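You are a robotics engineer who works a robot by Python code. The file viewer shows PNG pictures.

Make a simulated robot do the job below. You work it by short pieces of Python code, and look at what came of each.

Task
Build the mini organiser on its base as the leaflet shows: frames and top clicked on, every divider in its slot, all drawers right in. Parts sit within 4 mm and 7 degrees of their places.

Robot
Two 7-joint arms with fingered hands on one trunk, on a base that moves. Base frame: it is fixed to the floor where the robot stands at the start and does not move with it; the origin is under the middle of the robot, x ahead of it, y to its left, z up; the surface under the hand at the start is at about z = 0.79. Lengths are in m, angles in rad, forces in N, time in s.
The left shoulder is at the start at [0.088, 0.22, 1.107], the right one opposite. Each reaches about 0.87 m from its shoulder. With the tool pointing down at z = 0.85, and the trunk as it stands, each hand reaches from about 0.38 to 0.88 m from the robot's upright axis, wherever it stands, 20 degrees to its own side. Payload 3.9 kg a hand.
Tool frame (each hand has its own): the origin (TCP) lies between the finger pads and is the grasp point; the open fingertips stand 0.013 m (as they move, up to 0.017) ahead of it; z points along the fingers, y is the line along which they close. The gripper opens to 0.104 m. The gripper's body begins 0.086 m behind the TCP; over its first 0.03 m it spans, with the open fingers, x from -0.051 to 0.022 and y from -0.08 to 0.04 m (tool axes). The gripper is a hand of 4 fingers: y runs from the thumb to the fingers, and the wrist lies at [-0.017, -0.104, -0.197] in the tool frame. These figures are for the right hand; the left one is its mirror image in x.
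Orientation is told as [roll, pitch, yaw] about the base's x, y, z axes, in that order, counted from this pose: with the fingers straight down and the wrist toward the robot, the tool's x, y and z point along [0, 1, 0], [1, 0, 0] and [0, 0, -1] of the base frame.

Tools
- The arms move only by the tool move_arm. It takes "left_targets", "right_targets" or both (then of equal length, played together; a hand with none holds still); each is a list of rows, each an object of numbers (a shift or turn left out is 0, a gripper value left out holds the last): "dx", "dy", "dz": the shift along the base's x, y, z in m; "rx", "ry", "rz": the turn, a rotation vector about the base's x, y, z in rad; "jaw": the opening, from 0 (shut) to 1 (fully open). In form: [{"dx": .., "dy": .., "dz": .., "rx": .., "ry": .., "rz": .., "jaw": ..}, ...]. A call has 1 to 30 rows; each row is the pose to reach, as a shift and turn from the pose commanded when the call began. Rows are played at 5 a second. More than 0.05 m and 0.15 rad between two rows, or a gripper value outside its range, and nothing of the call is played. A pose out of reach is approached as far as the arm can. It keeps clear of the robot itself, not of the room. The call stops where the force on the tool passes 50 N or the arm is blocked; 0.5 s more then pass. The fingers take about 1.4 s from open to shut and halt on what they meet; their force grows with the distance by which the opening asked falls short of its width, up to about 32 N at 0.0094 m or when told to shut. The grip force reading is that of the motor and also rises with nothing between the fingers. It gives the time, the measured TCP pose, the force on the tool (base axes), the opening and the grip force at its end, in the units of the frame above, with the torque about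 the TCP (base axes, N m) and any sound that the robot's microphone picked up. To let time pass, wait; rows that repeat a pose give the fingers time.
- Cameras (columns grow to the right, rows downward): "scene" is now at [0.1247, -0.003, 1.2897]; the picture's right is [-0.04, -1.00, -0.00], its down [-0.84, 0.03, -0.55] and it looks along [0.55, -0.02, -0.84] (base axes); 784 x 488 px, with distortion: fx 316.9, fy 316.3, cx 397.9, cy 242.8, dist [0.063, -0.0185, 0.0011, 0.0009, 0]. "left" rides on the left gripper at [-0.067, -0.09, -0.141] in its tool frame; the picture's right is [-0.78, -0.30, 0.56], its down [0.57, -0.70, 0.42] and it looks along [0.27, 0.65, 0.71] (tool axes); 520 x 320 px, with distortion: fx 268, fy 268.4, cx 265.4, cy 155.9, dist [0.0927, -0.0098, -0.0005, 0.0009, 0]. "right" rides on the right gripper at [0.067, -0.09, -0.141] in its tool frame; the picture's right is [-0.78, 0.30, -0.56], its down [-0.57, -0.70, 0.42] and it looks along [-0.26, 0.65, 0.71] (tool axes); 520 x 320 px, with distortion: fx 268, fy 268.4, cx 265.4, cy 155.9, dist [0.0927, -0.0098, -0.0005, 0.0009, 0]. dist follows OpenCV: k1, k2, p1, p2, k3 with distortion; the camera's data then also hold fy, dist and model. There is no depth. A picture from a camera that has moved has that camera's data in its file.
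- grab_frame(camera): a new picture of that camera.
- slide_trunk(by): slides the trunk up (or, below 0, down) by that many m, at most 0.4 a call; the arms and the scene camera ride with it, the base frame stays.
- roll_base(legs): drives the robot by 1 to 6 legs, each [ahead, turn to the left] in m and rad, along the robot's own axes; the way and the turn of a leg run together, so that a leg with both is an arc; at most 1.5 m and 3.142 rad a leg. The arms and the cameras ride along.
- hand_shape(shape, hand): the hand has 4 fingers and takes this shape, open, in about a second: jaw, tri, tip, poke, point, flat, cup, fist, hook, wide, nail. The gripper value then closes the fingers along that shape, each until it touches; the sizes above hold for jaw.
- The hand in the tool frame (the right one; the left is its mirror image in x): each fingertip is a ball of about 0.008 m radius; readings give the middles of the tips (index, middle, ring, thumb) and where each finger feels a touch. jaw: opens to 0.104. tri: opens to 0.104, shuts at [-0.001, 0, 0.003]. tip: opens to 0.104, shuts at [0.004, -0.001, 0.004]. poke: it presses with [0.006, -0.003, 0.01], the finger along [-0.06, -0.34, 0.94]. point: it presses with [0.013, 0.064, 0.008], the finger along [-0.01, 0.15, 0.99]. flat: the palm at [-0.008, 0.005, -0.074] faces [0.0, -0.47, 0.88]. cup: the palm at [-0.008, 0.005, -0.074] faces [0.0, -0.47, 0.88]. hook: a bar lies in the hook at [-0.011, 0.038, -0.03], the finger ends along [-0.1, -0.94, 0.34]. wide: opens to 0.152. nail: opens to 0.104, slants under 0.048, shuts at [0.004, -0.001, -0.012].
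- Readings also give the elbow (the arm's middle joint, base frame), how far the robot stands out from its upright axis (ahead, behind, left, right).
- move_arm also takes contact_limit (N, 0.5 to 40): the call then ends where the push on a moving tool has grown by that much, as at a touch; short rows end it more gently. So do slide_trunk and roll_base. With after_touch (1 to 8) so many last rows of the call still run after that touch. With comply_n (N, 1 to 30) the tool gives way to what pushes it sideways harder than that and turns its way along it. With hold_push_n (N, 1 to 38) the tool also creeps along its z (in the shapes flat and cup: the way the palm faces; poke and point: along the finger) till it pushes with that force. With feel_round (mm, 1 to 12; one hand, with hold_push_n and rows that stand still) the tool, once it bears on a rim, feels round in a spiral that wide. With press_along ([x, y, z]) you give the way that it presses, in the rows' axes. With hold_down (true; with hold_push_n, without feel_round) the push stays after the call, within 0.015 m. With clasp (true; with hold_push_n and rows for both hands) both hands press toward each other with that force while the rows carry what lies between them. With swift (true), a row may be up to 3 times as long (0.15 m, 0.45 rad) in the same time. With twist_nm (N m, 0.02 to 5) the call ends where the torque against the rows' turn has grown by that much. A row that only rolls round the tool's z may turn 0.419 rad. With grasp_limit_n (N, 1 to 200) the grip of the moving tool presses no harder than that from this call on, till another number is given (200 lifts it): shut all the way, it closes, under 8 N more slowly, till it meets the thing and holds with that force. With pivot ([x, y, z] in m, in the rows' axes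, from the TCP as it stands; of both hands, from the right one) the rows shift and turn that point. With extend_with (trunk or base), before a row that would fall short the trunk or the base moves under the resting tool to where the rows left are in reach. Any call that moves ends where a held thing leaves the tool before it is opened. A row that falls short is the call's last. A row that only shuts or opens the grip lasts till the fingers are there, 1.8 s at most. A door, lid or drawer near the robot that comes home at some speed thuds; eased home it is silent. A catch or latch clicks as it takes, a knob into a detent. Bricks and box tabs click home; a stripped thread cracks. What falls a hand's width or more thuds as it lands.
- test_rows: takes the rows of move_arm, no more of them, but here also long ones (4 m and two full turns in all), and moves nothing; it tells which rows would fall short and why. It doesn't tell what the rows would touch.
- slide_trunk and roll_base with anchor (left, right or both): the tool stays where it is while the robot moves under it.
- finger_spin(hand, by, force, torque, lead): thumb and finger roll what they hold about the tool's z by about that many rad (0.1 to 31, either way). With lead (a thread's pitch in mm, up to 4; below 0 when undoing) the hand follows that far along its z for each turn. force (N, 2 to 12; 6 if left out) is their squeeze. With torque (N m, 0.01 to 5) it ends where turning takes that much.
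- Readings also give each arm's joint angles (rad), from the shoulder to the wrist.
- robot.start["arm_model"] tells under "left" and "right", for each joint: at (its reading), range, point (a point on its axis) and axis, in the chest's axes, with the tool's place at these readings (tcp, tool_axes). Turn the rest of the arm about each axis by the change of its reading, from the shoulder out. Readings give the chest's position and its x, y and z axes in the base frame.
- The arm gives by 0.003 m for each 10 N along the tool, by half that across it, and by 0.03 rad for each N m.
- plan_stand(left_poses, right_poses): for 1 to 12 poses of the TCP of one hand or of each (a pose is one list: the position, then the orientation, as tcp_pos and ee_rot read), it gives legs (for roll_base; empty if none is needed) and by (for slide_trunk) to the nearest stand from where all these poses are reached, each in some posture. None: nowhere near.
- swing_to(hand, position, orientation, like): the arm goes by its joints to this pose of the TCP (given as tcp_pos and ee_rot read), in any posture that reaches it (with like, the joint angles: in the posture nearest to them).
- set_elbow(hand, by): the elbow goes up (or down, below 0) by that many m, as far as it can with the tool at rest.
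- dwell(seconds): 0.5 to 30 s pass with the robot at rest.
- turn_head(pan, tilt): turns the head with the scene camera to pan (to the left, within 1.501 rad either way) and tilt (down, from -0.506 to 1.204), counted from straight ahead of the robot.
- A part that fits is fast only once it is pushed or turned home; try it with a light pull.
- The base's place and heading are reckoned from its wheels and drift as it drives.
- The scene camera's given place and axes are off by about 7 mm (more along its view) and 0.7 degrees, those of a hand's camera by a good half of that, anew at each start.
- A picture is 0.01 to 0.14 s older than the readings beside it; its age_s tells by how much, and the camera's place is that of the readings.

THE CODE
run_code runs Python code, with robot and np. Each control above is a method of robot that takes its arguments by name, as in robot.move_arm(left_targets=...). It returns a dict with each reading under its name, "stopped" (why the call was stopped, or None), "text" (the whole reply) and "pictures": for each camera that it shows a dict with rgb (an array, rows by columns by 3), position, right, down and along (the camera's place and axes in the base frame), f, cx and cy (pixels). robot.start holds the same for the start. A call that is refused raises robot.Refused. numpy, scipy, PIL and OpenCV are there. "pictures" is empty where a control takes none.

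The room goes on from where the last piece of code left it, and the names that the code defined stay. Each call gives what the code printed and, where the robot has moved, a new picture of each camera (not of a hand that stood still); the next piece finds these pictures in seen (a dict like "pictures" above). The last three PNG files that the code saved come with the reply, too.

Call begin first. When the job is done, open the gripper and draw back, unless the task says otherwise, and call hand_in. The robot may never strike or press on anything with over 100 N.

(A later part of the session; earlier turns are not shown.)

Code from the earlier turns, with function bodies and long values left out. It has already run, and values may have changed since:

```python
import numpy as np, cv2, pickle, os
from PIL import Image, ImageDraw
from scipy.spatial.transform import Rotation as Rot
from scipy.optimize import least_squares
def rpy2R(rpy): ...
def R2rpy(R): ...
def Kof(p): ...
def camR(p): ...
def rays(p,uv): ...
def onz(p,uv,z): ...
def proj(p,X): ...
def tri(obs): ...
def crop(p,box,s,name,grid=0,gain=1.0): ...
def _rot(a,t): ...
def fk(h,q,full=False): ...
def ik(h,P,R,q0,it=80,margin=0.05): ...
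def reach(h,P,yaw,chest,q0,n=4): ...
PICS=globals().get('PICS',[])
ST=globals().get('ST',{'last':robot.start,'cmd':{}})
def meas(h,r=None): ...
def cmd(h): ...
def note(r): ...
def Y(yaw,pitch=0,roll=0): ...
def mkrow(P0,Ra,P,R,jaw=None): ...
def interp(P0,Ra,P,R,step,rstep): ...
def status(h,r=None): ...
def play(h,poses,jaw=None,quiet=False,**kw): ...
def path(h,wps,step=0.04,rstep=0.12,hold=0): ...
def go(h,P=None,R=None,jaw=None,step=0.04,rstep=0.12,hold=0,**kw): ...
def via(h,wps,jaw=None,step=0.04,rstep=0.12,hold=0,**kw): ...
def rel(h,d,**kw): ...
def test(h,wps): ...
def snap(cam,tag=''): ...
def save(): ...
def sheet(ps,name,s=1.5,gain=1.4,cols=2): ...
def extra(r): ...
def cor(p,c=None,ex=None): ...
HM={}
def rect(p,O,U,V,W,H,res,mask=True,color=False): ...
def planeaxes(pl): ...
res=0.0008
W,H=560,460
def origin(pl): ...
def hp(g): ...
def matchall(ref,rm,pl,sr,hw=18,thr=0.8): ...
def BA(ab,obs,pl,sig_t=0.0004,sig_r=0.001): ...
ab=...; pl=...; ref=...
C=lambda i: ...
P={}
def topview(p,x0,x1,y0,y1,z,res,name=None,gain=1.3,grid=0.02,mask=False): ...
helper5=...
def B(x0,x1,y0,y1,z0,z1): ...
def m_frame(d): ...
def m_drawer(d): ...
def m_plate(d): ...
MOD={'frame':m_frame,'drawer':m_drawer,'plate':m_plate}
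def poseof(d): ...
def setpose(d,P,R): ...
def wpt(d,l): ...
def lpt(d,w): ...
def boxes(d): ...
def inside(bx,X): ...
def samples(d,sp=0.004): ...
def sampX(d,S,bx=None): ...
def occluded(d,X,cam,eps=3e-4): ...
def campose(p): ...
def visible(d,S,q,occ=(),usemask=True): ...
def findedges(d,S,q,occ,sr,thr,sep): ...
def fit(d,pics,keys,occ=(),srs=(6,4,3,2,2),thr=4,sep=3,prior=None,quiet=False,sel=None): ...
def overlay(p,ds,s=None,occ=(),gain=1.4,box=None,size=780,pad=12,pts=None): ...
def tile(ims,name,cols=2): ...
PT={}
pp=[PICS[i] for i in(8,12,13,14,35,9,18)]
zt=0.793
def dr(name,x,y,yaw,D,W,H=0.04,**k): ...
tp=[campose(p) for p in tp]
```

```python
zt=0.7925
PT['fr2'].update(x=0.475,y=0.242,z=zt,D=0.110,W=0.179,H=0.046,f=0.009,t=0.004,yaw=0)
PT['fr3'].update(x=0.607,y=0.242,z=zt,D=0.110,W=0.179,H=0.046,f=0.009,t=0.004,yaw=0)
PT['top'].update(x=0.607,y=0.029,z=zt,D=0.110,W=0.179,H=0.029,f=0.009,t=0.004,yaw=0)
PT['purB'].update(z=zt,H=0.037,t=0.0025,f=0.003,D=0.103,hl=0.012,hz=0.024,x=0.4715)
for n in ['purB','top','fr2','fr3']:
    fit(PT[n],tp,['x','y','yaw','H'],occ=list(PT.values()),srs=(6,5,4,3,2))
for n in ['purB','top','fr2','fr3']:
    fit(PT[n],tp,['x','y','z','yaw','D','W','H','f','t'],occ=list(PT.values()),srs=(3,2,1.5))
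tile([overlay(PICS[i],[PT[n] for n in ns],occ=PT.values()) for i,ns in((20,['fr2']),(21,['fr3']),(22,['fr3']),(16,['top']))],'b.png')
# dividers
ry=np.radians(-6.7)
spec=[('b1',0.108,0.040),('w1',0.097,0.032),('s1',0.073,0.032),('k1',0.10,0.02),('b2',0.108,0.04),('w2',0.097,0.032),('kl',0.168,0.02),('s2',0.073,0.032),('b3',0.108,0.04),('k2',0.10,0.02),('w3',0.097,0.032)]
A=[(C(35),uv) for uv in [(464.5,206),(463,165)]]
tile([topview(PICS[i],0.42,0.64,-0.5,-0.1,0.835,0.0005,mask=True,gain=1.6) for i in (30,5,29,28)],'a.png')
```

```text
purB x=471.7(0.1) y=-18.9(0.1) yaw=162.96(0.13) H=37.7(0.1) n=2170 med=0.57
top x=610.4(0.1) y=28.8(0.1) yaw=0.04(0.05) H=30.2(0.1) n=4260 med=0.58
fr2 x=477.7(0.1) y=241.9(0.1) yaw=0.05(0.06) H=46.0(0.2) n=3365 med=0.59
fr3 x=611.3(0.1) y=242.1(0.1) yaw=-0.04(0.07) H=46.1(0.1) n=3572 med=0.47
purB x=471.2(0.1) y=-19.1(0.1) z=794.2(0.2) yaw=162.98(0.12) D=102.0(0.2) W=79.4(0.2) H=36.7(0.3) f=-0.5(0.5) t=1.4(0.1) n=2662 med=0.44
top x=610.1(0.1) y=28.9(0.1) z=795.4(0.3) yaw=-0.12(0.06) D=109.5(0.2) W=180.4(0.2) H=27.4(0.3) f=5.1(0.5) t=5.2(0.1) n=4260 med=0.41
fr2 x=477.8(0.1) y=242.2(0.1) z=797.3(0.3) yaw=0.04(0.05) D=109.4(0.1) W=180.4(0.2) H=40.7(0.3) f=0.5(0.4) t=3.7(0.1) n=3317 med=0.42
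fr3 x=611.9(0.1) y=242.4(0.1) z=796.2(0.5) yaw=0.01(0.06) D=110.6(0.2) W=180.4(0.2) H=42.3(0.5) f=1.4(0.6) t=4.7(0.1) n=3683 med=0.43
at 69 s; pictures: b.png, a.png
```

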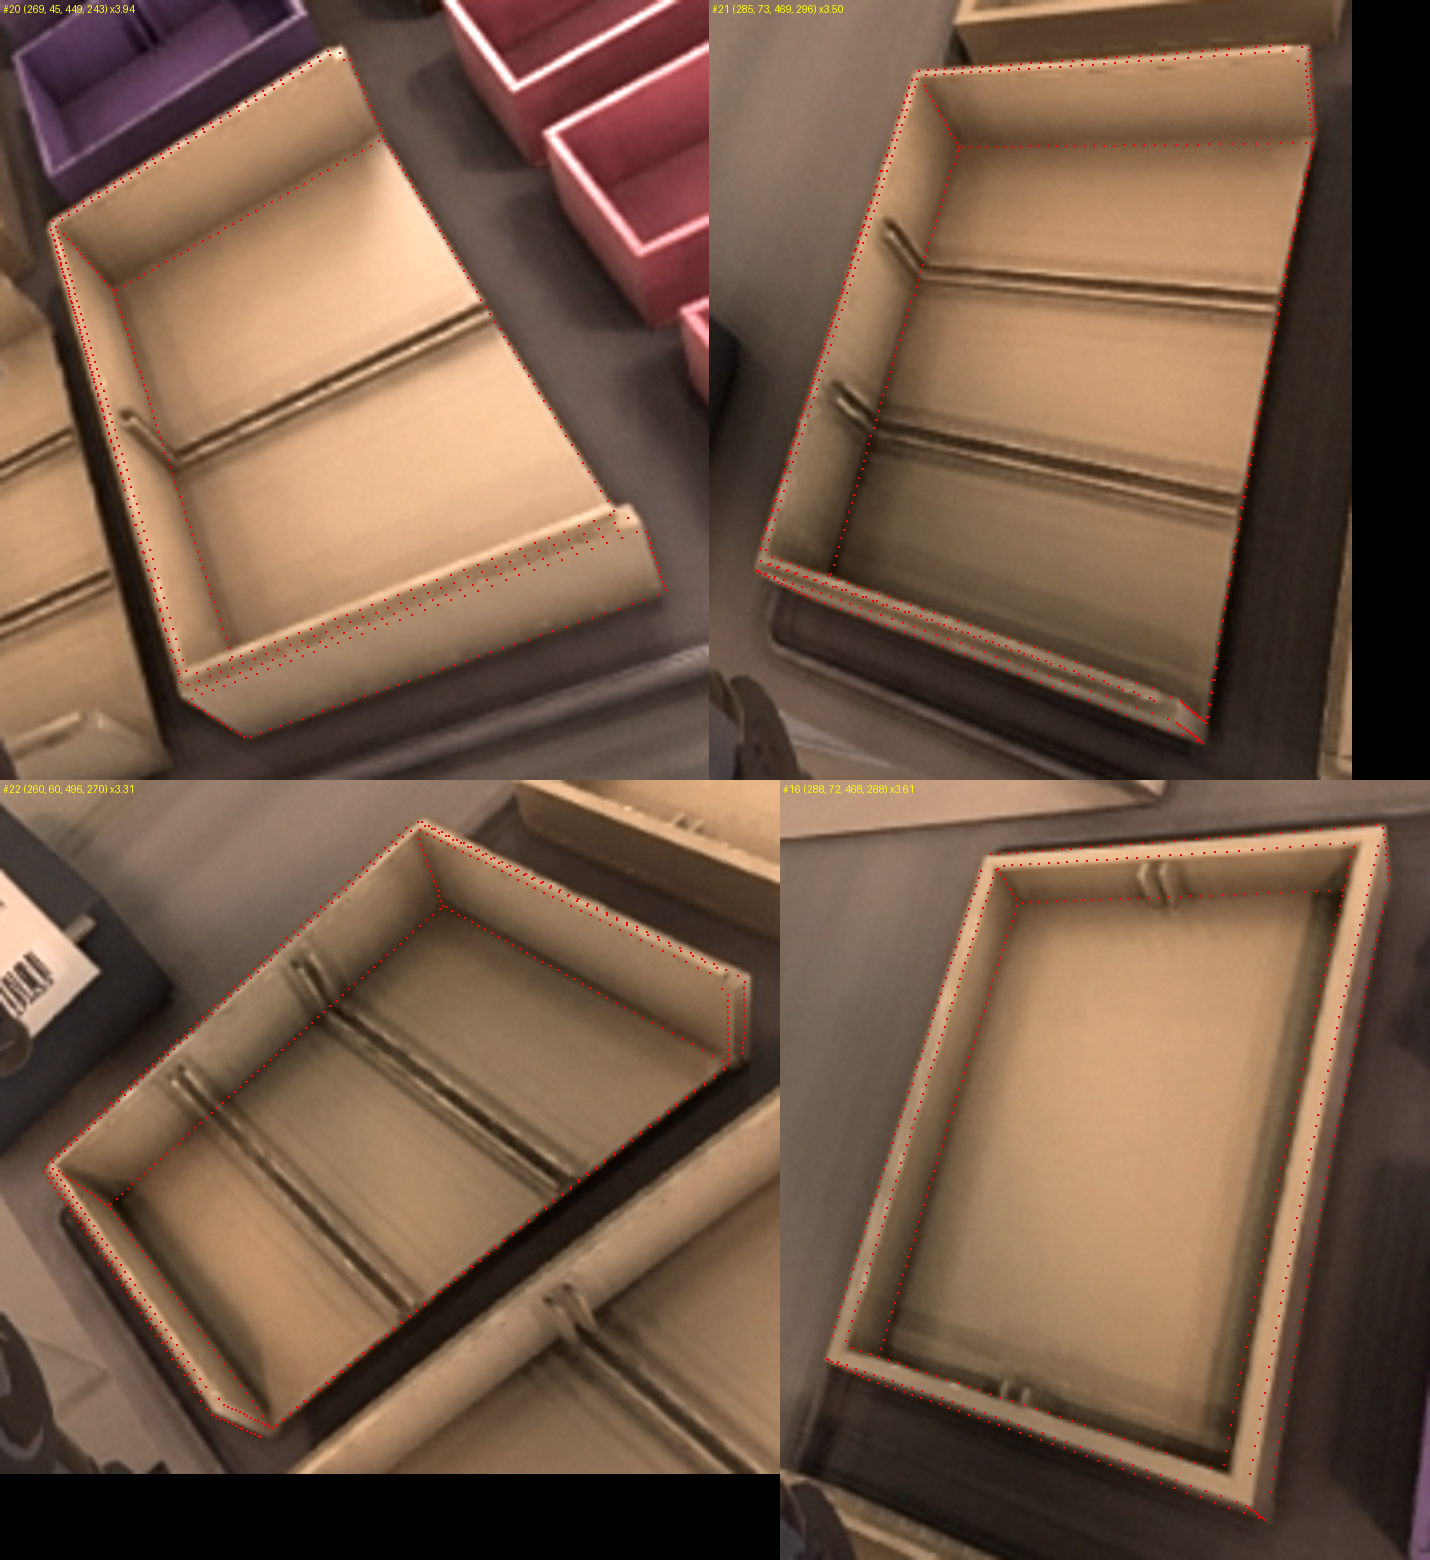

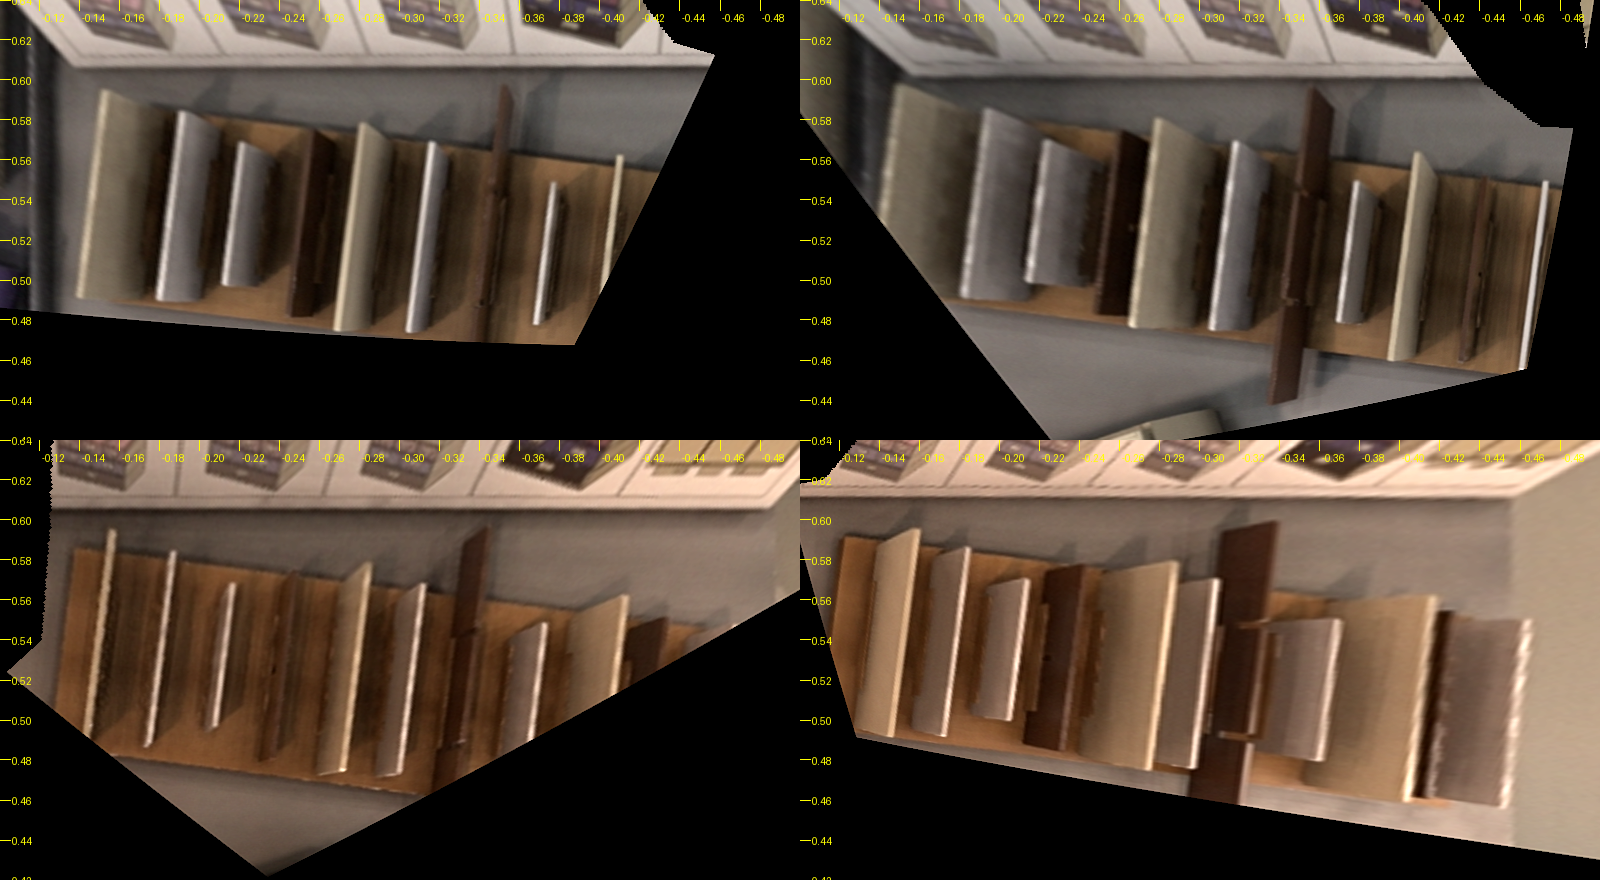

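```python
ry=np.radians(-6.9)
spec=[('b1',0.104,0.039),('w1',0.096,0.032),('s1',0.072,0.032),('k1',0.098,0.021),('b2',0.104,0.039),('w2',0.096,0.032),('kl',0.166,0.021),('s2',0.072,0.032),('b3',0.104,0.039),('k2',0.098,0.021),('w3',0.096,0.032)]
for i,(n,L,Hh) in enumerate(spec):
    PT[n]=dict(name=n,type='plate',x=0.5425-0.0039*i,y=-0.147-0.0322*i,z=0.796,yaw=ry,D=L,W=0.003,H=Hh)
rp=[campose(PICS[i]) for i in(35,9,3,4,5,6,7,23,24,27,28,29,30,33,34)]
DV=[s[0] for s in spec]
topsel=lambda X,S: X[:,2]>0.006
for n in DV: fit(PT[n],rp,['x','y','H'],occ=[PT[k] for k in DV],srs=(4,3,2),sel=topsel,quiet=True)
for n in DV: fit(PT[n],rp,['x','y','yaw','roll','D','H','W'],occ=[PT[k] for k in DV],srs=(3,2,1.5),sel=topsel,prior=dict(roll=0.02))
tile([overlay(PICS[i],[PT[n] for n in DV],gain=1.8) for i in (30,5,29,28)],'a.png')
```

```text
b1 x=543.3(0.1) y=-149.4(0.3) yaw=-7.36(0.13) roll=-0.35(0.39) D=104.5(0.3) H=44.3(0.1) W=3.0(0.1) n=884 med=0.32
w1 x=539.4(0.2) y=-181.1(0.3) yaw=-7.26(0.16) roll=-0.33(0.47) D=98.0(0.3) H=34.3(0.2) W=2.5(0.2) n=847 med=0.37
s1 x=535.3(0.2) y=-212.7(0.3) yaw=-7.20(0.22) roll=-0.26(0.49) D=73.4(0.3) H=34.2(0.2) W=2.6(0.2) n=705 med=0.38
k1 x=531.6(0.2) y=-245.3(0.3) yaw=-6.94(0.21) roll=0.03(0.54) D=99.2(0.3) H=27.4(0.2) W=0.4(0.2) n=744 med=0.49
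b2 x=527.1(0.1) y=-276.2(0.3) yaw=-7.02(0.11) roll=0.12(0.39) D=104.2(0.3) H=43.1(0.1) W=3.3(0.1) n=909 med=0.35
w2 x=523.2(0.2) y=-308.2(0.3) yaw=-7.23(0.13) roll=-0.08(0.51) D=97.9(0.3) H=33.0(0.2) W=2.7(0.1) n=795 med=0.35
kl x=519.6(0.2) y=-340.1(0.3) yaw=-7.10(0.10) roll=-0.05(0.53) D=167.6(0.4) H=29.0(0.2) W=3.0(0.2) n=862 med=0.40
s2 x=515.0(0.2) y=-371.7(0.3) yaw=-6.94(0.19) roll=0.10(0.51) D=73.2(0.5) H=32.8(0.3) W=2.7(0.1) n=443 med=0.30
b3 x=510.7(0.3) y=-403.7(0.3) yaw=-7.07(0.16) roll=0.03(0.44) D=103.2(0.6) H=42.5(0.2) W=3.4(0.2) n=443 med=0.21
k2 x=506.9(0.3) y=-436.9(0.3) yaw=-6.99(0.32) roll=0.02(0.57) D=97.7(0.7) H=22.9(0.4) W=2.8(0.3) n=267 med=0.39
w3 x=503.0(0.3) y=-467.5(0.3) yaw=-7.12(0.16) roll=0.03(0.53) D=98.1(0.5) H=32.1(0.3) W=2.6(0.2) n=306 med=0.27
at 69 s; pictures: a.png
```

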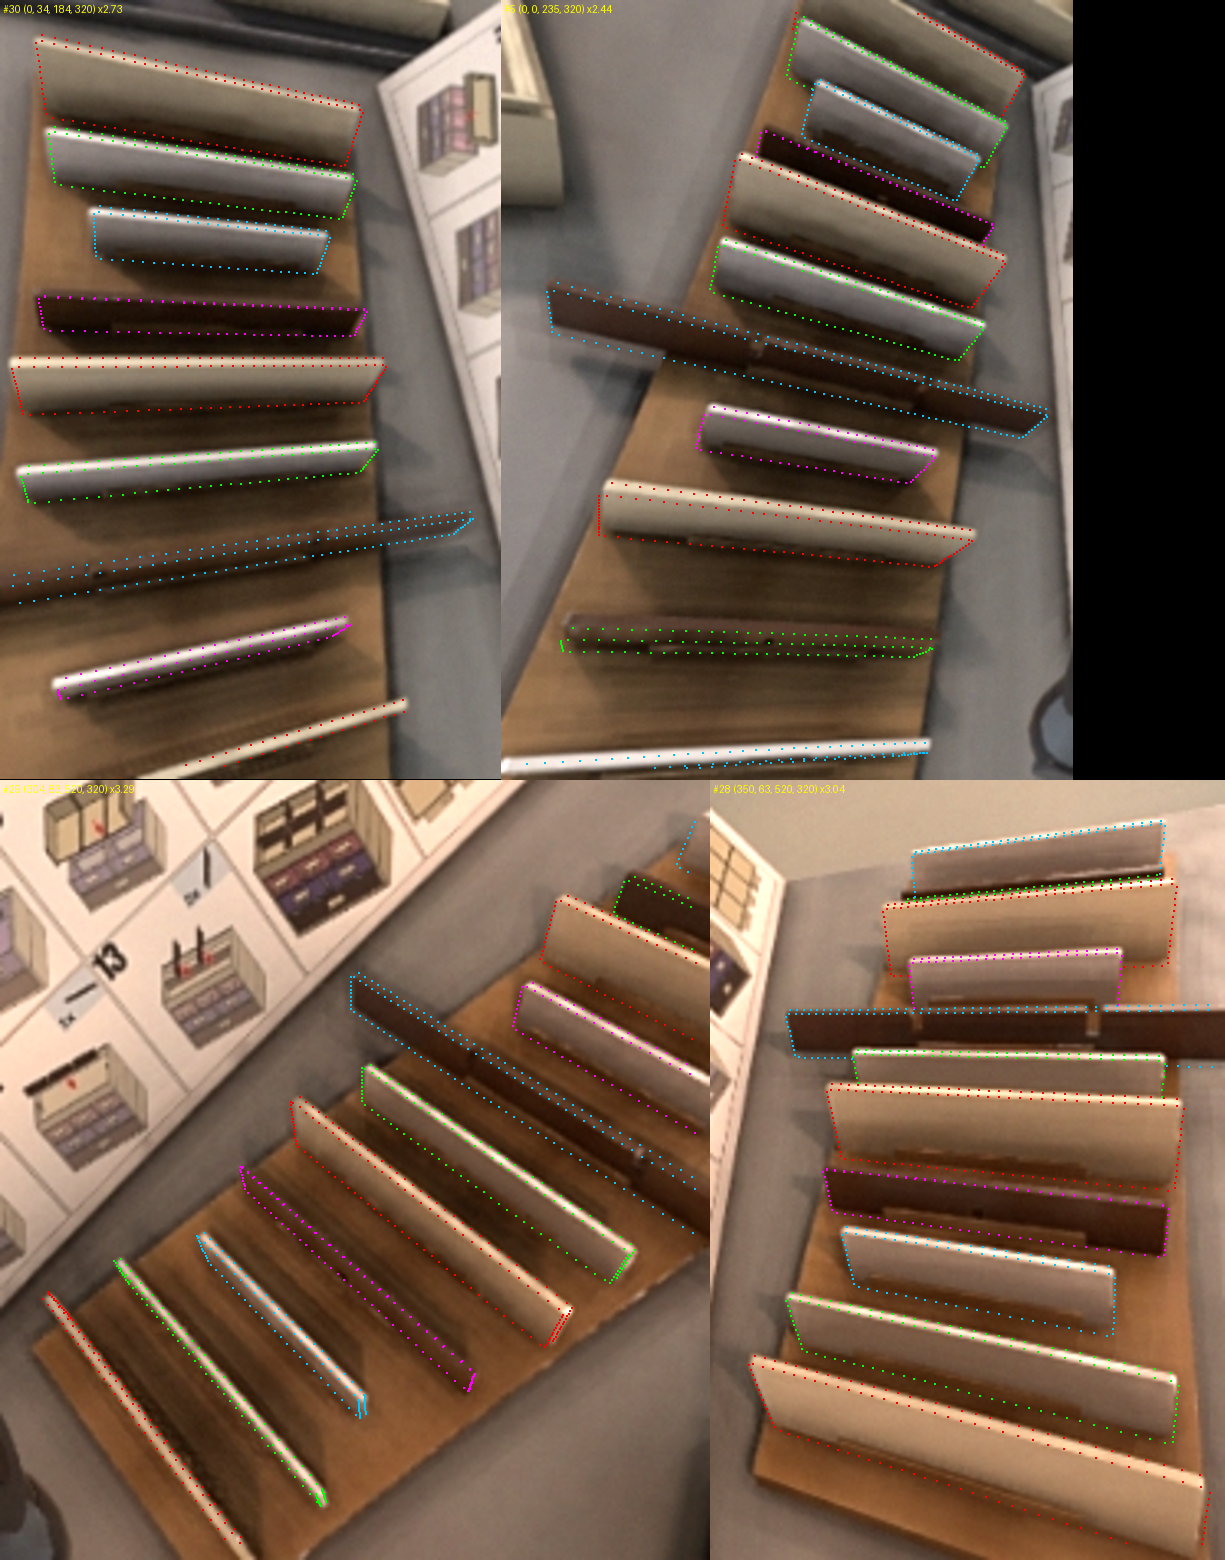

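```python
for i,n in enumerate(DV):
    PT[n].update(x=0.5434-0.00404*i,y=-0.1492-0.03182*i,yaw=np.radians(-7.15),roll=0,W=0.003)
    PT[n].update({'b':dict(D=0.104,H=0.043),'w':dict(D=0.0975,H=0.033),'s':dict(D=0.073,H=0.033),'k':dict(D=0.099,H=0.029)}[n[0]])
PT['kl']['D']=0.168
go('left',(0.42,0.05,0.98),Y(-60),hold=2)
for d in [(0,0,0),(0.001,0,0),(0.001,0,0),(-0.001,0,0),(-0.001,0,0),(0,0.001,0),(0,0.001,0),(0,-0.001,0),(0,-0.001,0),(0,0,-0.01),(0,0,-0.01),(0,0,0.02)]:
    rel('left',d,hold=2)
ims=[]
for sh in ['wide','tri','tip','jaw']:
    r=note(robot.hand_shape(shape=sh,hand='left')); print(sh,r['left_finger_gap'],r['left_fingertips'])
    for j in ([0.7,0.5] if sh=='wide' else [0.3,0.15,0.03]):
        r=rel('left',(0,0,0),jaw=j,hold=2,quiet=True); print('  ',j,r['left_finger_gap'],r['left_grip_force'],r['left_fingertips'])
        if j in(0.7,0.15): ims.append(crop(snap('scene',sh),(150,0,450,260),2.5,None,gain=1.4))
tile(ims,'a.png')
```

```text
left t=71 P=[0.423  0.0513 0.9779] rpy=[  0.   -0.2 -59.9] err=[ 3.   1.3 -2.1] rerr=[-0.1 -0.1  0.1] F=[-0.4, -0.7, 0.7] T=[0.01, 0.02, -0.03] gap=0.1039 grip=0.1
left t=71 P=[0.4234 0.0511 0.9776] rpy=[ -0.1  -0.2 -59.9] err=[ 3.4  1.1 -2.4] rerr=[-0.2  0.   0.1] F=[0.8, -0.3, 0.6] T=[0.01, 0.02, -0.01] gap=0.1039 grip=0.1
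left t=72 P=[0.4235 0.0512 0.9776] rpy=[ -0.1  -0.2 -59.9] err=[ 2.5  1.2 -2.4] rerr=[-0.2  0.   0.1] F=[0.2, -0.2, -0.2] T=[0.01, -0.01, 0.02] gap=0.1039 grip=0.0
left t=73 P=[0.4232 0.0501 0.9777] rpy=[ -0.1  -0.2 -59.9] err=[ 1.2  0.1 -2.3] rerr=[-0.2  0.   0.1] F=[0.0, -0.3, 0.4] T=[0.04, 0.01, -0.02] gap=0.1039 grip=0.0
left t=74 P=[0.4215 0.0503 0.98  ] rpy=[  0.   -0.2 -59.9] err=[0.5 0.3 0. ] rerr=[-0.1 -0.1  0.1] F=[0.3, 0.8, 0.4] T=[0.0, -0.01, 0.01] gap=0.1039 grip=0.1
left t=74 P=[0.4209 0.0498 0.9805] rpy=[  0.2  -0.2 -59.8] err=[ 0.9 -0.2  0.5] rerr=[-0.1 -0.3  0.2] F=[0.4, 0.1, 0.6] T=[-0.01, 0.02, -0.03] gap=0.1039 grip=0.1
left t=75 P=[0.4202 0.0504 0.9817] rpy=[  0.1  -0.1 -60. ] err=[ 0.2 -0.6  1.7] rerr=[-0.  -0.2  0. ] F=[-0.5, -0.2, -0.3] T=[0.0, 0.01, 0.0] gap=0.1039 grip=0.1
left t=76 P=[0.4204 0.0503 0.9816] rpy=[  0.1  -0.1 -60. ] err=[ 0.4 -1.7  1.6] rerr=[-0.  -0.2  0. ] F=[-0.5, -0.4, 0.6] T=[-0.02, 0.01, -0.02] gap=0.1039 grip=0.1
left t=76 P=[0.4204 0.0503 0.9816] rpy=[  0.   -0.1 -60. ] err=[ 0.4 -0.7  1.6] rerr=[-0.1 -0.1  0. ] F=[0.8, 0.5, -0.1] T=[0.01, 0.01, 0.02] gap=0.1039 grip=0.0
left t=77 P=[0.4204 0.0503 0.9816] rpy=[  0.1  -0.1 -60. ] err=[0.4 0.3 1.6] rerr=[-0.  -0.2  0. ] F=[-0.3, 0.7, -0.9] T=[-0.02, 0.0, 0.01] gap=0.1039 grip=0.0
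left t=78 P=[0.42   0.0489 0.9708] rpy=[  0.1  -0.1 -60. ] err=[ 0.  -1.1  0.8] rerr=[-0.  -0.2  0. ] F=[0.5, 0.5, 0.1] T=[0.03, 0.01, 0.01] gap=0.1039 grip=0.1
left t=79 P=[0.4198 0.0516 0.9604] rpy=[ -0.1  -0.1 -59.8] err=[-0.2  1.6  0.4] rerr=[-0.1 -0.   0.2] F=[0.2, -0.2, 0.0] T=[0.02, 0.02, -0.02] gap=0.1039 grip=0.0
left t=79 P=[0.4202 0.0508 0.9825] rpy=[  0.1  -0.2 -60. ] err=[0.2 0.8 2.5] rerr=[-0.1 -0.2  0. ] F=[0.3, 0.3, 0.3] T=[0.0, 0.0, -0.01] gap=0.1039 grip=0.0
wide 0.1499 [[-0.0151, 0.0819, -0.0135], [0.0116, 0.0813, -0.0103], [0.0367, 0.0809, -0.0153], [-0.0002, -0.0821, -0.0131]]
   0.7 0.1052 0.1 [[-0.0121, 0.0598, 0.0017], [0.0112, 0.061, 0.0026], [0.0353, 0.0612, -0.0014], [0.0002, -0.0622, 0.001]]
   0.5 0.0773 0.0 [[-0.0113, 0.0465, 0.0039], [0.0109, 0.0459, 0.0028], [0.0343, 0.0455, -0.0005], [0.0005, -0.0469, 0.0032]]
tri 0.1004 [[-0.0123, 0.0581, 0.0035], [0.0106, 0.0592, 0.0037], [0.0303, -0.0077, -0.0505], [-0.0003, -0.0598, 0.0008]]
   0.3 0.0303 0.2 [[-0.009, 0.0234, 0.0041], [0.011, 0.0228, 0.0042], [0.03, -0.0072, -0.0537], [0.0003, -0.024, 0.003]]
   0.15 0.0136 0.0 [[-0.0073, 0.0155, 0.0037], [0.0105, 0.0148, 0.0033], [0.0296, -0.0084, -0.053], [0.0004, -0.0157, 0.0036]]
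   0.03 0.0018 0.2 [[-0.0076, 0.0094, 0.0034], [0.0107, 0.0096, 0.0039], [0.0302, -0.0066, -0.0552], [-0.0005, -0.0104, 0.0029]]
tip 0.0961 [[-0.0116, 0.0572, 0.0033], [0.0111, -0.0043, -0.0435], [0.0302, -0.0066, -0.0552], [-0.0003, -0.0585, 0.0014]]
   0.3 0.0303 0.1 [[-0.0093, 0.0224, 0.0039], [0.0103, -0.0037, -0.046], [0.0302, -0.0066, -0.0552], [0.0003, -0.0243, 0.0034]]
   0.15 0.0144 0.0 [[-0.0085, 0.0143, 0.0044], [0.0112, -0.0026, -0.0459], [0.0302, -0.0066, -0.0552], [-0.0003, -0.0152, 0.003]]
   0.03 0.0014 0.1 [[-0.0076, 0.0085, 0.005], [0.0112, -0.0026, -0.0459], [0.0302, -0.0066, -0.0552], [0.0001, -0.0098, 0.0025]]
jaw 0.0935 [[-0.0119, 0.0571, 0.005], [0.0107, 0.0549, 0.0038], [0.0346, 0.052, 0.0021], [-0.0002, -0.0597, 0.0018]]
   0.3 0.0324 0.1 [[-0.0089, 0.0232, 0.0042], [0.0116, 0.024, 0.0032], [0.0322, 0.0239, -0.0003], [-0.0001, -0.0243, 0.003]]
   0.15 0.0158 0.0 [[-0.0074, 0.0148, 0.0038], [0.0107, 0.0145, 0.0032], [0.0302, 0.0157, 0.001], [0.0003, -0.0161, 0.0027]]
   0.03 0.0013 0.0 [[-0.008, 0.0103, 0.0044], [0.0115, 0.0092, 0.0041], [0.0304, 0.0088, -0.0002], [-0.0008, -0.0104, 0.0025]]
at 101 s; pictures: scene, left, a.png
```

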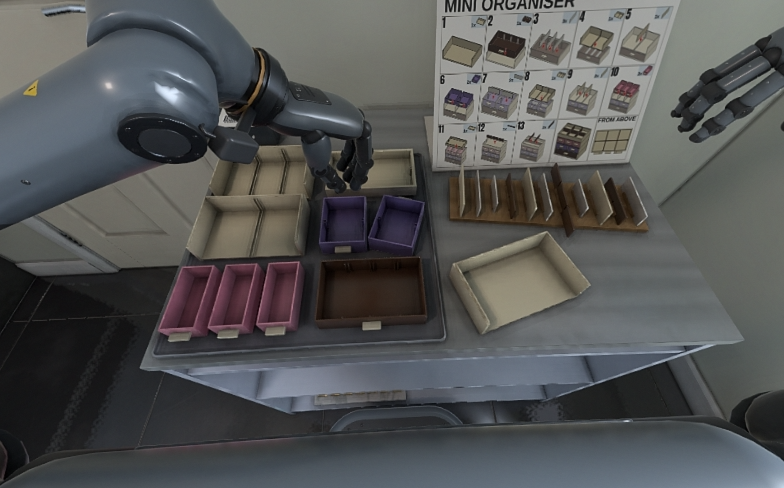

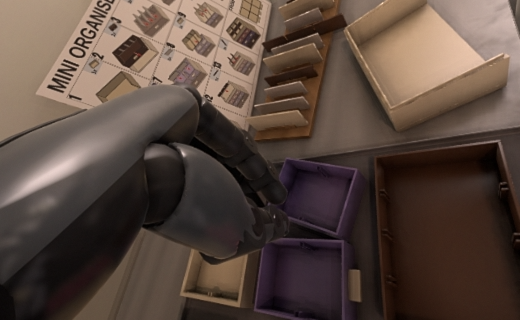

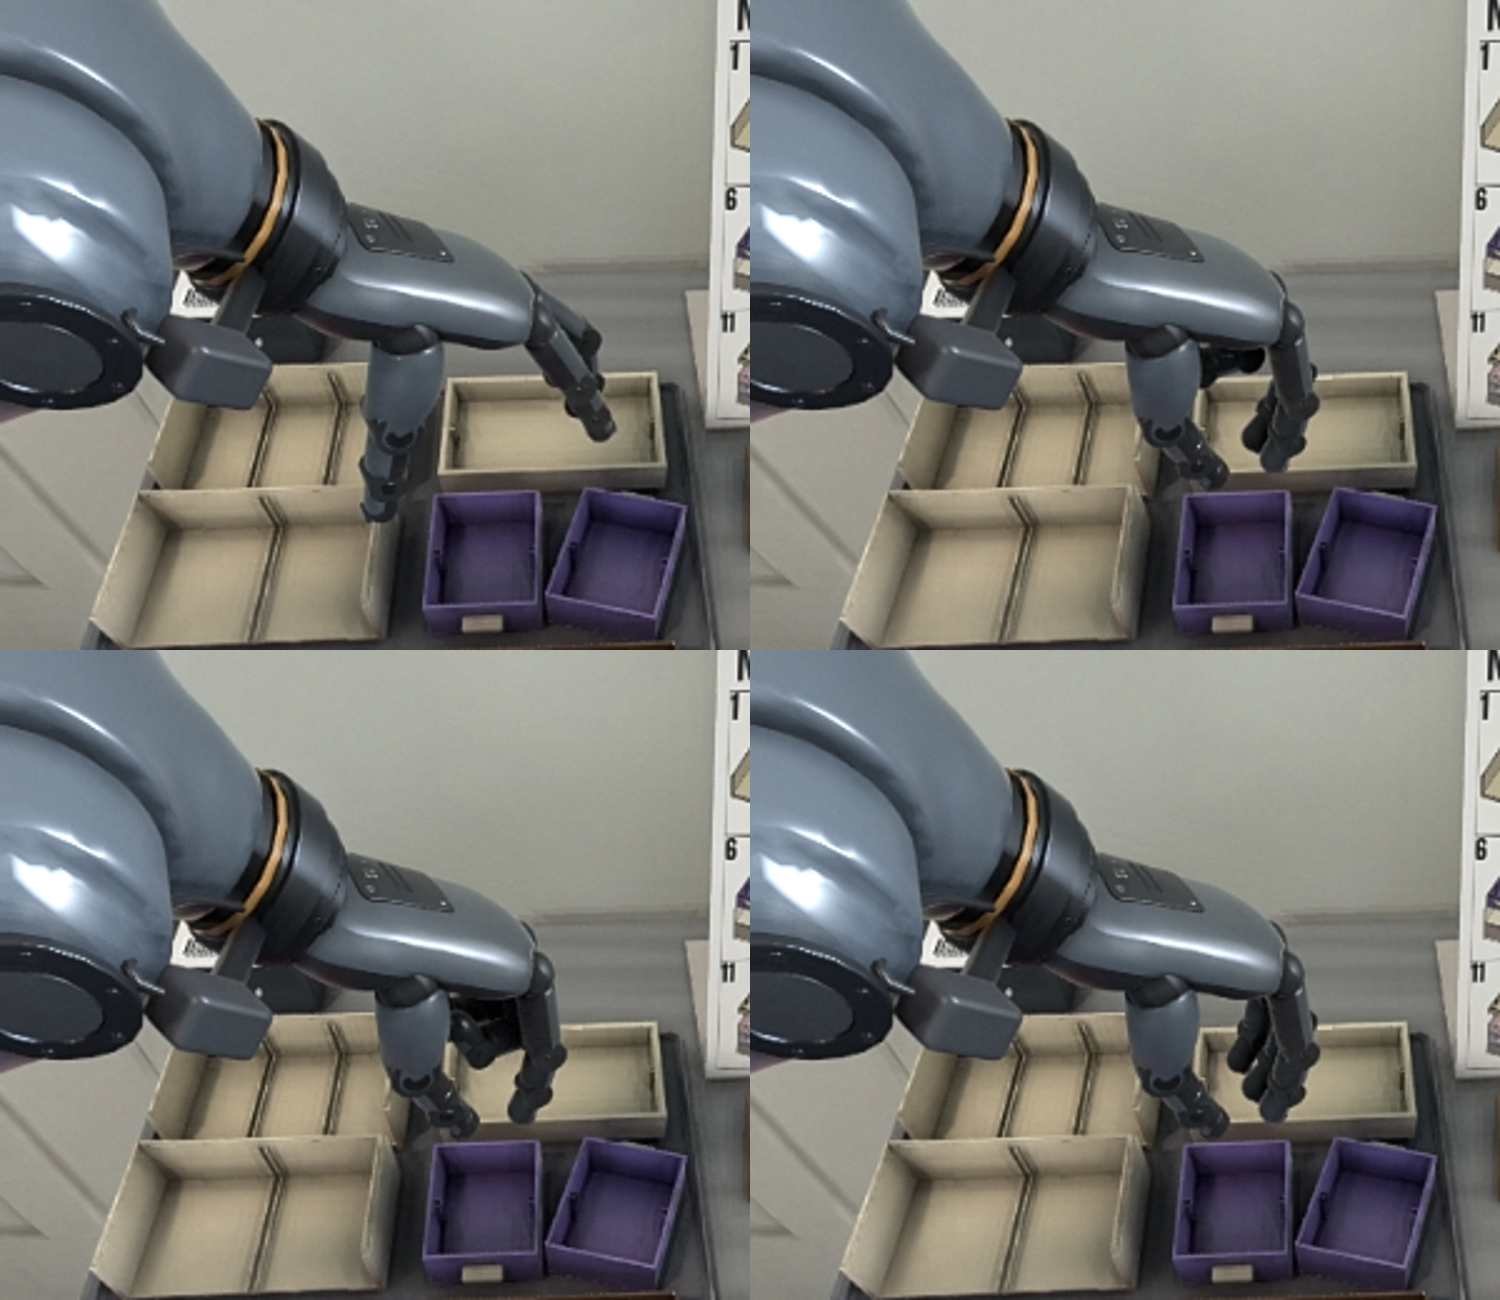

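```python
def err(h):
    P,R=meas(h); Pc,Rc=cmd(h); return np.r_[(P-Pc)*1000,np.degrees(Rot.from_matrix(R@Rc.T).as_rotvec())].round(2)
h='left'
go(h,(0.40,-0.15,0.98),Y(19),hold=0,quiet=True); print(err(h),ST['last']['left_joint angles'])
for i in range(6):
    note(robot.dwell(seconds=0.7)); print('dwell',err(h))
for i in range(5):
    rel(h,(0,0,0),hold=3,quiet=True); print('hold',err(h))
for i in range(8):
    rel(h,(0,0,-0.003),step=0.001,hold=0,quiet=True); print('down',err(h))
for i in range(4):
    rel(h,(0,0,-0.003),step=0.001,hold=0,quiet=True,contact_limit=5); print('down cl',err(h),ST['last']['clock'])
for k in range(4):
    P,R=cmd(h); P=P+np.array([0.01*(-1)**k,0.005,0.005]); go(h,P,quiet=True); e0=err(h)
    poses=[(P+a*np.array([1,1,1.])*(-1)**i,R) for i,a in enumerate([.004,.003,.0025,.002,.0015,.001,.0005,0,0])]
    play(h,poses,quiet=True); print('dither',e0,err(h))
```

```text
[ 2.1  -3.4   0.5  -0.13  0.02  0.14] [1.682, 0.283, -1.22, 1.988, 1.199, -2.018, 2.262]
dwell [ 1.2  -2.1   0.2   0.04 -0.11  0.02]
dwell [ 1.3  -2.3   0.1   0.04 -0.11  0.02]
dwell [ 1.2  -2.3   0.2   0.04 -0.11  0.02]
dwell [ 1.2  -2.3   0.2   0.04 -0.11  0.02]
dwell [ 1.2  -2.3   0.2   0.04 -0.11  0.02]
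dwell [ 1.2  -2.3   0.2   0.04 -0.11  0.02]
hold [ 1.2  -2.3   0.2   0.04 -0.11  0.02]
hold [ 1.2  -2.3   0.2   0.04 -0.11  0.02]
hold [ 1.2  -2.3   0.2   0.04 -0.11  0.02]
hold [ 1.2  -2.3   0.2   0.04 -0.11  0.02]
hold [ 1.2  -2.3   0.2   0.04 -0.11  0.02]
down [ 1.3  -2.7  -0.1  -0.04 -0.07 -0.15]
down [ 2.3  -2.9  -0.5   0.16 -0.13 -0.03]
down [ 1.2  -0.7  -1.3   0.16 -0.13 -0.03]
down [ 0.4  -0.7   0.4  -0.02 -0.13 -0.09]
down [-0.4  -0.2  -0.4   0.04 -0.11  0.02]
down [ 0.4  -0.9  -0.4   0.04 -0.11  0.02]
down [-0.2  -0.3   0.8   0.04 -0.11  0.02]
down [ 1.2  -2.4   0.    0.04 -0.11  0.02]
down cl [-0.2  -1.1   0.9   0.04 -0.11  0.02] 121.0
down cl [ 1.3  -0.5   0.5   0.   -0.    0.02] 122.1
down cl [ 2.5  -1.3   0.    0.   -0.    0.02] 123.0
down cl [ 1.1  -0.4   0.7   0.   -0.    0.02] 124.1
dither [ 0.4   1.4  -0.7   0.04  0.07 -0.09] [-0.8   0.3   0.6   0.   -0.   -0.04]
dither [ 0.1  -0.9  -0.3  -0.07 -0.15 -0.04] [-1.   -0.7  -0.4   0.04 -0.11 -0.04]
dither [ 0.4   0.4  -0.3   0.   -0.   -0.04] [-0.   -0.8   0.4   0.   -0.   -0.04]
dither [-1.1   0.1   2.1  -0.07 -0.15 -0.04] [ 1.2  -0.7  -0.2   0.   -0.   -0.04]
at 134 s; pictures: scene, left
```

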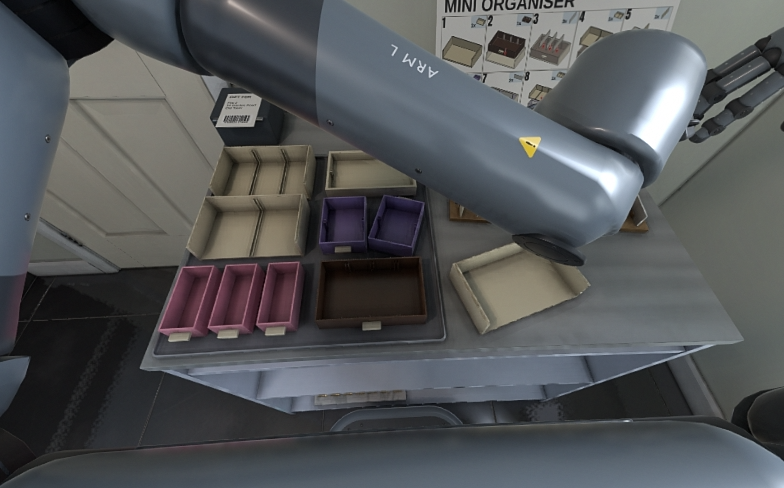

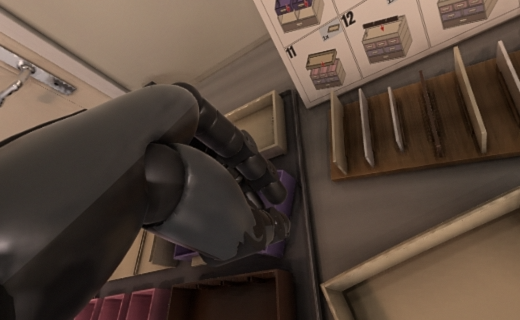

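```python
go('left',(0.45,0.2,1.0),Y(-60))
Ol,Ul,Vl=origin(pl); refh=hp(ref); candpx=(ab/res).round().astype(int)
def leafpose(p,hw=18,sr=6):
    q=cor(p); g,m=rect(q,Ol,Ul,Vl,W,H,res); g=np.pad(hp(g),60); m=np.pad(m,60); Xs=[];us=[]
    for (x,y) in candpx:
        T=refh[y-hw:y+hw+1,x-hw:x+hw+1]; X,Yy=x+60,y+60
        if not m[Yy-hw-3:Yy+hw+4,X-hw-3:X+hw+4].all(): continue
        c=cv2.matchTemplate(g[Yy-hw-sr:Yy+hw+sr+1,X-hw-sr:X+hw+sr+1],T,cv2.TM_CCOEFF_NORMED); iy,ix=np.unravel_index(c.argmax(),c.shape)
        if c.max()<0.85 or min(ix,iy)==0 or max(ix,iy)==2*sr: continue
        dx=0.5*(c[iy,ix-1]-c[iy,ix+1])/(c[iy,ix-1]-2*c[iy,ix]+c[iy,ix+1]); dy=0.5*(c[iy-1,ix]-c[iy+1,ix])/(c[iy-1,ix]-2*c[iy,ix]+c[iy+1,ix])
        Xs.append(Ol+x*res*Ul+y*res*Vl); us.append(proj(q,Ol+(x+ix-sr+dx)*res*Ul+(y+iy-sr+dy)*res*Vl)[0])
    Xs=np.array(Xs);us=np.array(us)
    s=least_squares(lambda e:(proj(cor(p,ex=e/1000),Xs)-us).ravel(),np.zeros(6),loss='soft_l1',f_scale=0.15)
    return cor(p,ex=s.x/1000),s.x,len(Xs)
h='right'
go(h,(0.58,-0.38,1.02),Y(25,-5),hold=2)
rows=[]
rng=np.random.default_rng(1)
for i in range(16):
    rel(h,rng.normal(size=3)*0.002,hold=2,quiet=True); note(robot.dwell(seconds=0.5)); p=snap(h,'stiction')
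    q,ex,n=leafpose(p); q0=cor(p)
    tl=np.array([0.0,0.034,0.176]); tv=q['position']+camR(q)@tl; tc=q0['position']+camR(q0)@tl
    Pc=cmd(h)[0]; Pm=meas(h)[0]; Pf=fk(h,ST['last'][h+'_joint angles'])[0]+ST['last']['chest position']
    rows.append(np.r_[tv-Pc,tv-Pm,tv-tc,tv-Pf,tc-Pm]*1000)
rows=np.array(rows); print((rows-rows.mean(0)).round(1)); print('mean',rows.mean(0).round(2)); print('std',rows.std(0).round(2))
```

```text
dev None 0.1572 left hand out of reach, approached as far as the arm can: row 7 (row 7: joint 4, 6 at its end (1 is at the shoulder); short by 0.02 m and 0.07 rad)
left t=137 P=[0.4291 0.0452 0.9824] rpy=[ -0.2   0.3 -22.8] err=[0. 0. 0.] rerr=[0. 0. 0.] F=[0.5, -1.2, -0.9] T=[0.0, 0.0, 0.04] gap=0.0026 grip=0.1
right t=139 P=[ 0.5807 -0.381   1.0228] rpy=[ 0.2 -5.  24.8] err=[ 0.7 -1.   2.8] rerr=[ 0.2  0.  -0.2] F=[0.4, 1.3, 0.0] T=[0.02, 0.01, 0.0] gap=0.1039 grip=0.1
[[ 0.6 -0.8  2.2  0.4 -0.2 -0.5 -1.  -1.2 -0.3  0.2  0.4  0.2  1.3  1.  -0.2]
 [ 0.3 -1.1  2.1  0.  -1.1  1.3  0.1  1.   0.6  0.1 -0.2  1.  -0.1 -2.1  0.6]
 [ 0.1 -0.7  2.  -0.3 -0.5 -0.  -0.9 -0.3 -0.1 -0.  -0.5  0.3  0.6 -0.2  0.1]
 [ 0.9  0.   0.6 -0.9 -0.3 -0.2  0.9  0.2  0.   0.3 -0.5  0.4 -1.8 -0.5 -0.2]
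 [-0.1  0.1  0.1  0.2  0.2  0.  -0.5  0.6 -0.  -0.1 -0.3 -0.5  0.8 -0.4  0. ]
 [-0.2  0.  -0.5  0.3  1.1  0.5 -0.3  0.7  0.6 -0.2  0.5 -0.5  0.5  0.4 -0.1]
 [-0.3  0.5 -0.6 -0.5  0.5  0.  -0.  -0.5 -0.6  0.  -0.  -0.  -0.5  1.   0.6]
 [-0.2  1.3 -0.3  0.3 -0.  -0.1  0.  -0.3 -0.2  0.   0.4 -0.6  0.2  0.3  0.1]
 [-0.3  1.1  0.2 -0.1  1.2  0.4  0.2 -0.2  0.1 -0.6 -0.8 -0.3 -0.3  1.4  0.3]
 [-0.5  0.2 -0.4 -0.8  0.6 -1.3  0.  -0.5  0.3  0.1  0.1  0.3 -0.8  1.1 -1.5]
 [-0.3  0.6 -0.6  0.7 -0.1  0.4  0.8  0.1 -0.5  0.3  0.6  0.6 -0.1 -0.2  0.9]
 [-0.2  0.1 -0.3  0.1 -1.1 -0.4 -0.   0.1  0.9 -0.1 -0.2 -0.4  0.1 -1.2 -1.4]
 [-0.2  0.2 -1.8 -0.1 -0.1  0.2  0.7  0.2 -0.8 -0.1  0.6 -0.6 -0.8 -0.3  1. ]
 [ 0.3 -0.2 -0.8 -0.1 -0.5 -0.1  0.6  0.1 -0.4 -0.1 -0.3  0.3 -0.7 -0.6  0.2]
 [ 0.5 -0.4 -0.7  0.3  0.2  0.1 -1.   1.   0.9  0.1 -0.2  0.5  1.3 -0.9 -0.8]
 [-0.5 -0.7 -1.   0.6  0.1 -0.2  0.5 -1.  -0.4 -0.1  0.3 -0.6  0.2  1.1  0.2]]
mean [-5.27 -2.42 -0.13 -5.76 -2.41  0.09  0.37 -0.69 -0.   -5.38 -1.21 -0.12 -6.13 -1.72  0.09]
std [0.41 0.65 1.13 0.44 0.64 0.53 0.59 0.62 0.5  0.2  0.43 0.49 0.8  0.94 0.7 ]
at 159 s; pictures: scene, right, left
```

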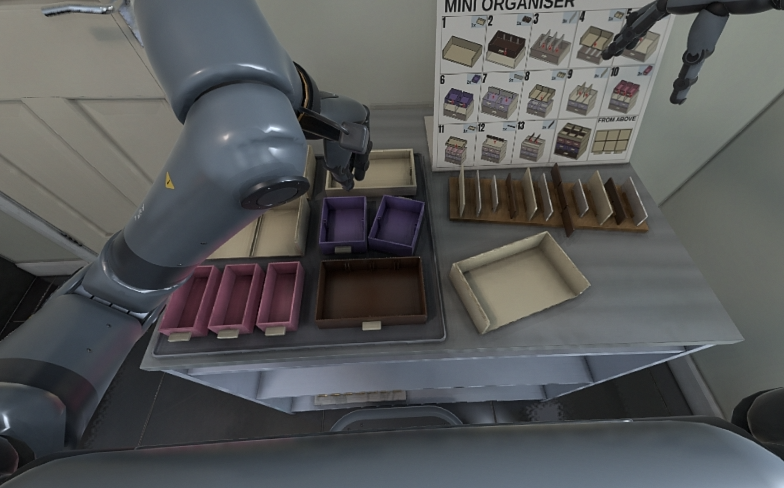

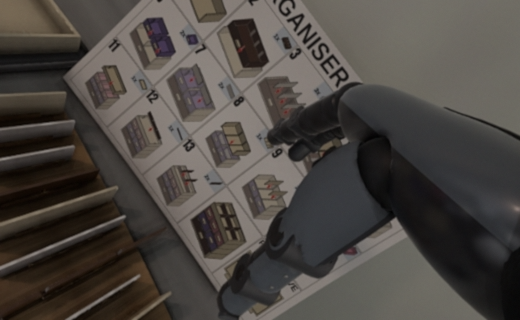

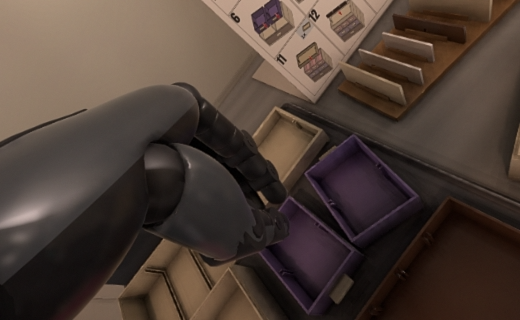

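```python
def best(h,P,yaw,chest,head=0,n=5):
    Rh=Rot.from_euler('z',head).as_matrix(); R=Rh.T@Y(yaw); Pc=Rh.T@(np.array(P)-np.array(chest)); rng=np.random.default_rng(0)
    seeds=[np.array(s) for s in ([0.8,1.3,-0.5,1.8,1.7,-1.3,-0.3],[1.1,0.8,-0.9,1.9,0.9,-1.5,1.2],[0.3,1.7,-0.3,2.0,2.3,-1.4,-1.2])]
    for mg in(0.3,0.15,0.03):
        for s in seeds:
            q,ok=ik(h,Pc,R,s,it=40,margin=mg)
            if ok: return {0.3:'A',0.15:'b',0.03:'c'}[mg]
    return '-'
need=[('left',(0.339,0.028,0.826),0),('left',(0.339,0.028,0.92),0),('left',(0.325,-0.216,0.83),19),('left',(0.325,-0.216,0.97),19),('left',(0.398,-0.19,0.95),19),('left',(0.664,0.242,0.83),0),('left',(0.34,0.17,0.83),0),('left',(0.34,0.17,0.95),0),('left',(0.34,0.31,0.83),0),('left',(0.33,-0.25,0.88),-161),('left',(0.33,-0.2,0.88),-71),
('right',(0.339,0.028,0.826),0),('right',(0.325,-0.216,0.83),19),('right',(0.335,-0.17,0.88),19),('right',(0.348,-0.208,0.96),19),('right',(0.543,-0.149,0.83),83),('right',(0.503,-0.467,0.83),83),('right',(0.348,-0.208,0.83),109),('right',(0.348,-0.208,0.98),109),('right',(0.471,-0.019,0.83),163)]
for ch,hd in [((-0.06,0,1.09),0),((-0.10,0,1.09),0),((-0.10,0,1.0),0),((-0.14,0,1.09),0),((-0.14,0,1.0),0),((-0.10,-0.06,1.09),0),((-0.10,0,1.09),-0.15),((-0.18,0,1.0),0)]:
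    s=''.join(best(h,P,y,ch,hd) for h,P,y in need); print(ch,hd,s[:11],s[11:])
```

```text
(-0.06, 0, 1.09) 0 b-AAAA--cAA b---AAAAA
(-0.1, 0, 1.09) 0 bcAAAAc-cbA bcc-AAAAA
(-0.1, 0, 1.0) 0 ccAAAA---bA b--cAAAAb
(-0.14, 0, 1.09) 0 bbAAAAbcb-A AbccA-AA-
(-0.14, 0, 1.0) 0 bbAAAAcbc-A bccbA-AA-
(-0.1, -0.06, 1.09) 0 b-AAAAc-bAA Acc-AAAAb
(-0.1, 0, 1.09) -0.15 b-AAAA--cAA AbccA-AA-
(-0.18, 0, 1.0) 0 bbAAA-bbb-A AbbbA-AA-
at 159 s; pictures: none, as the robot has not moved
```

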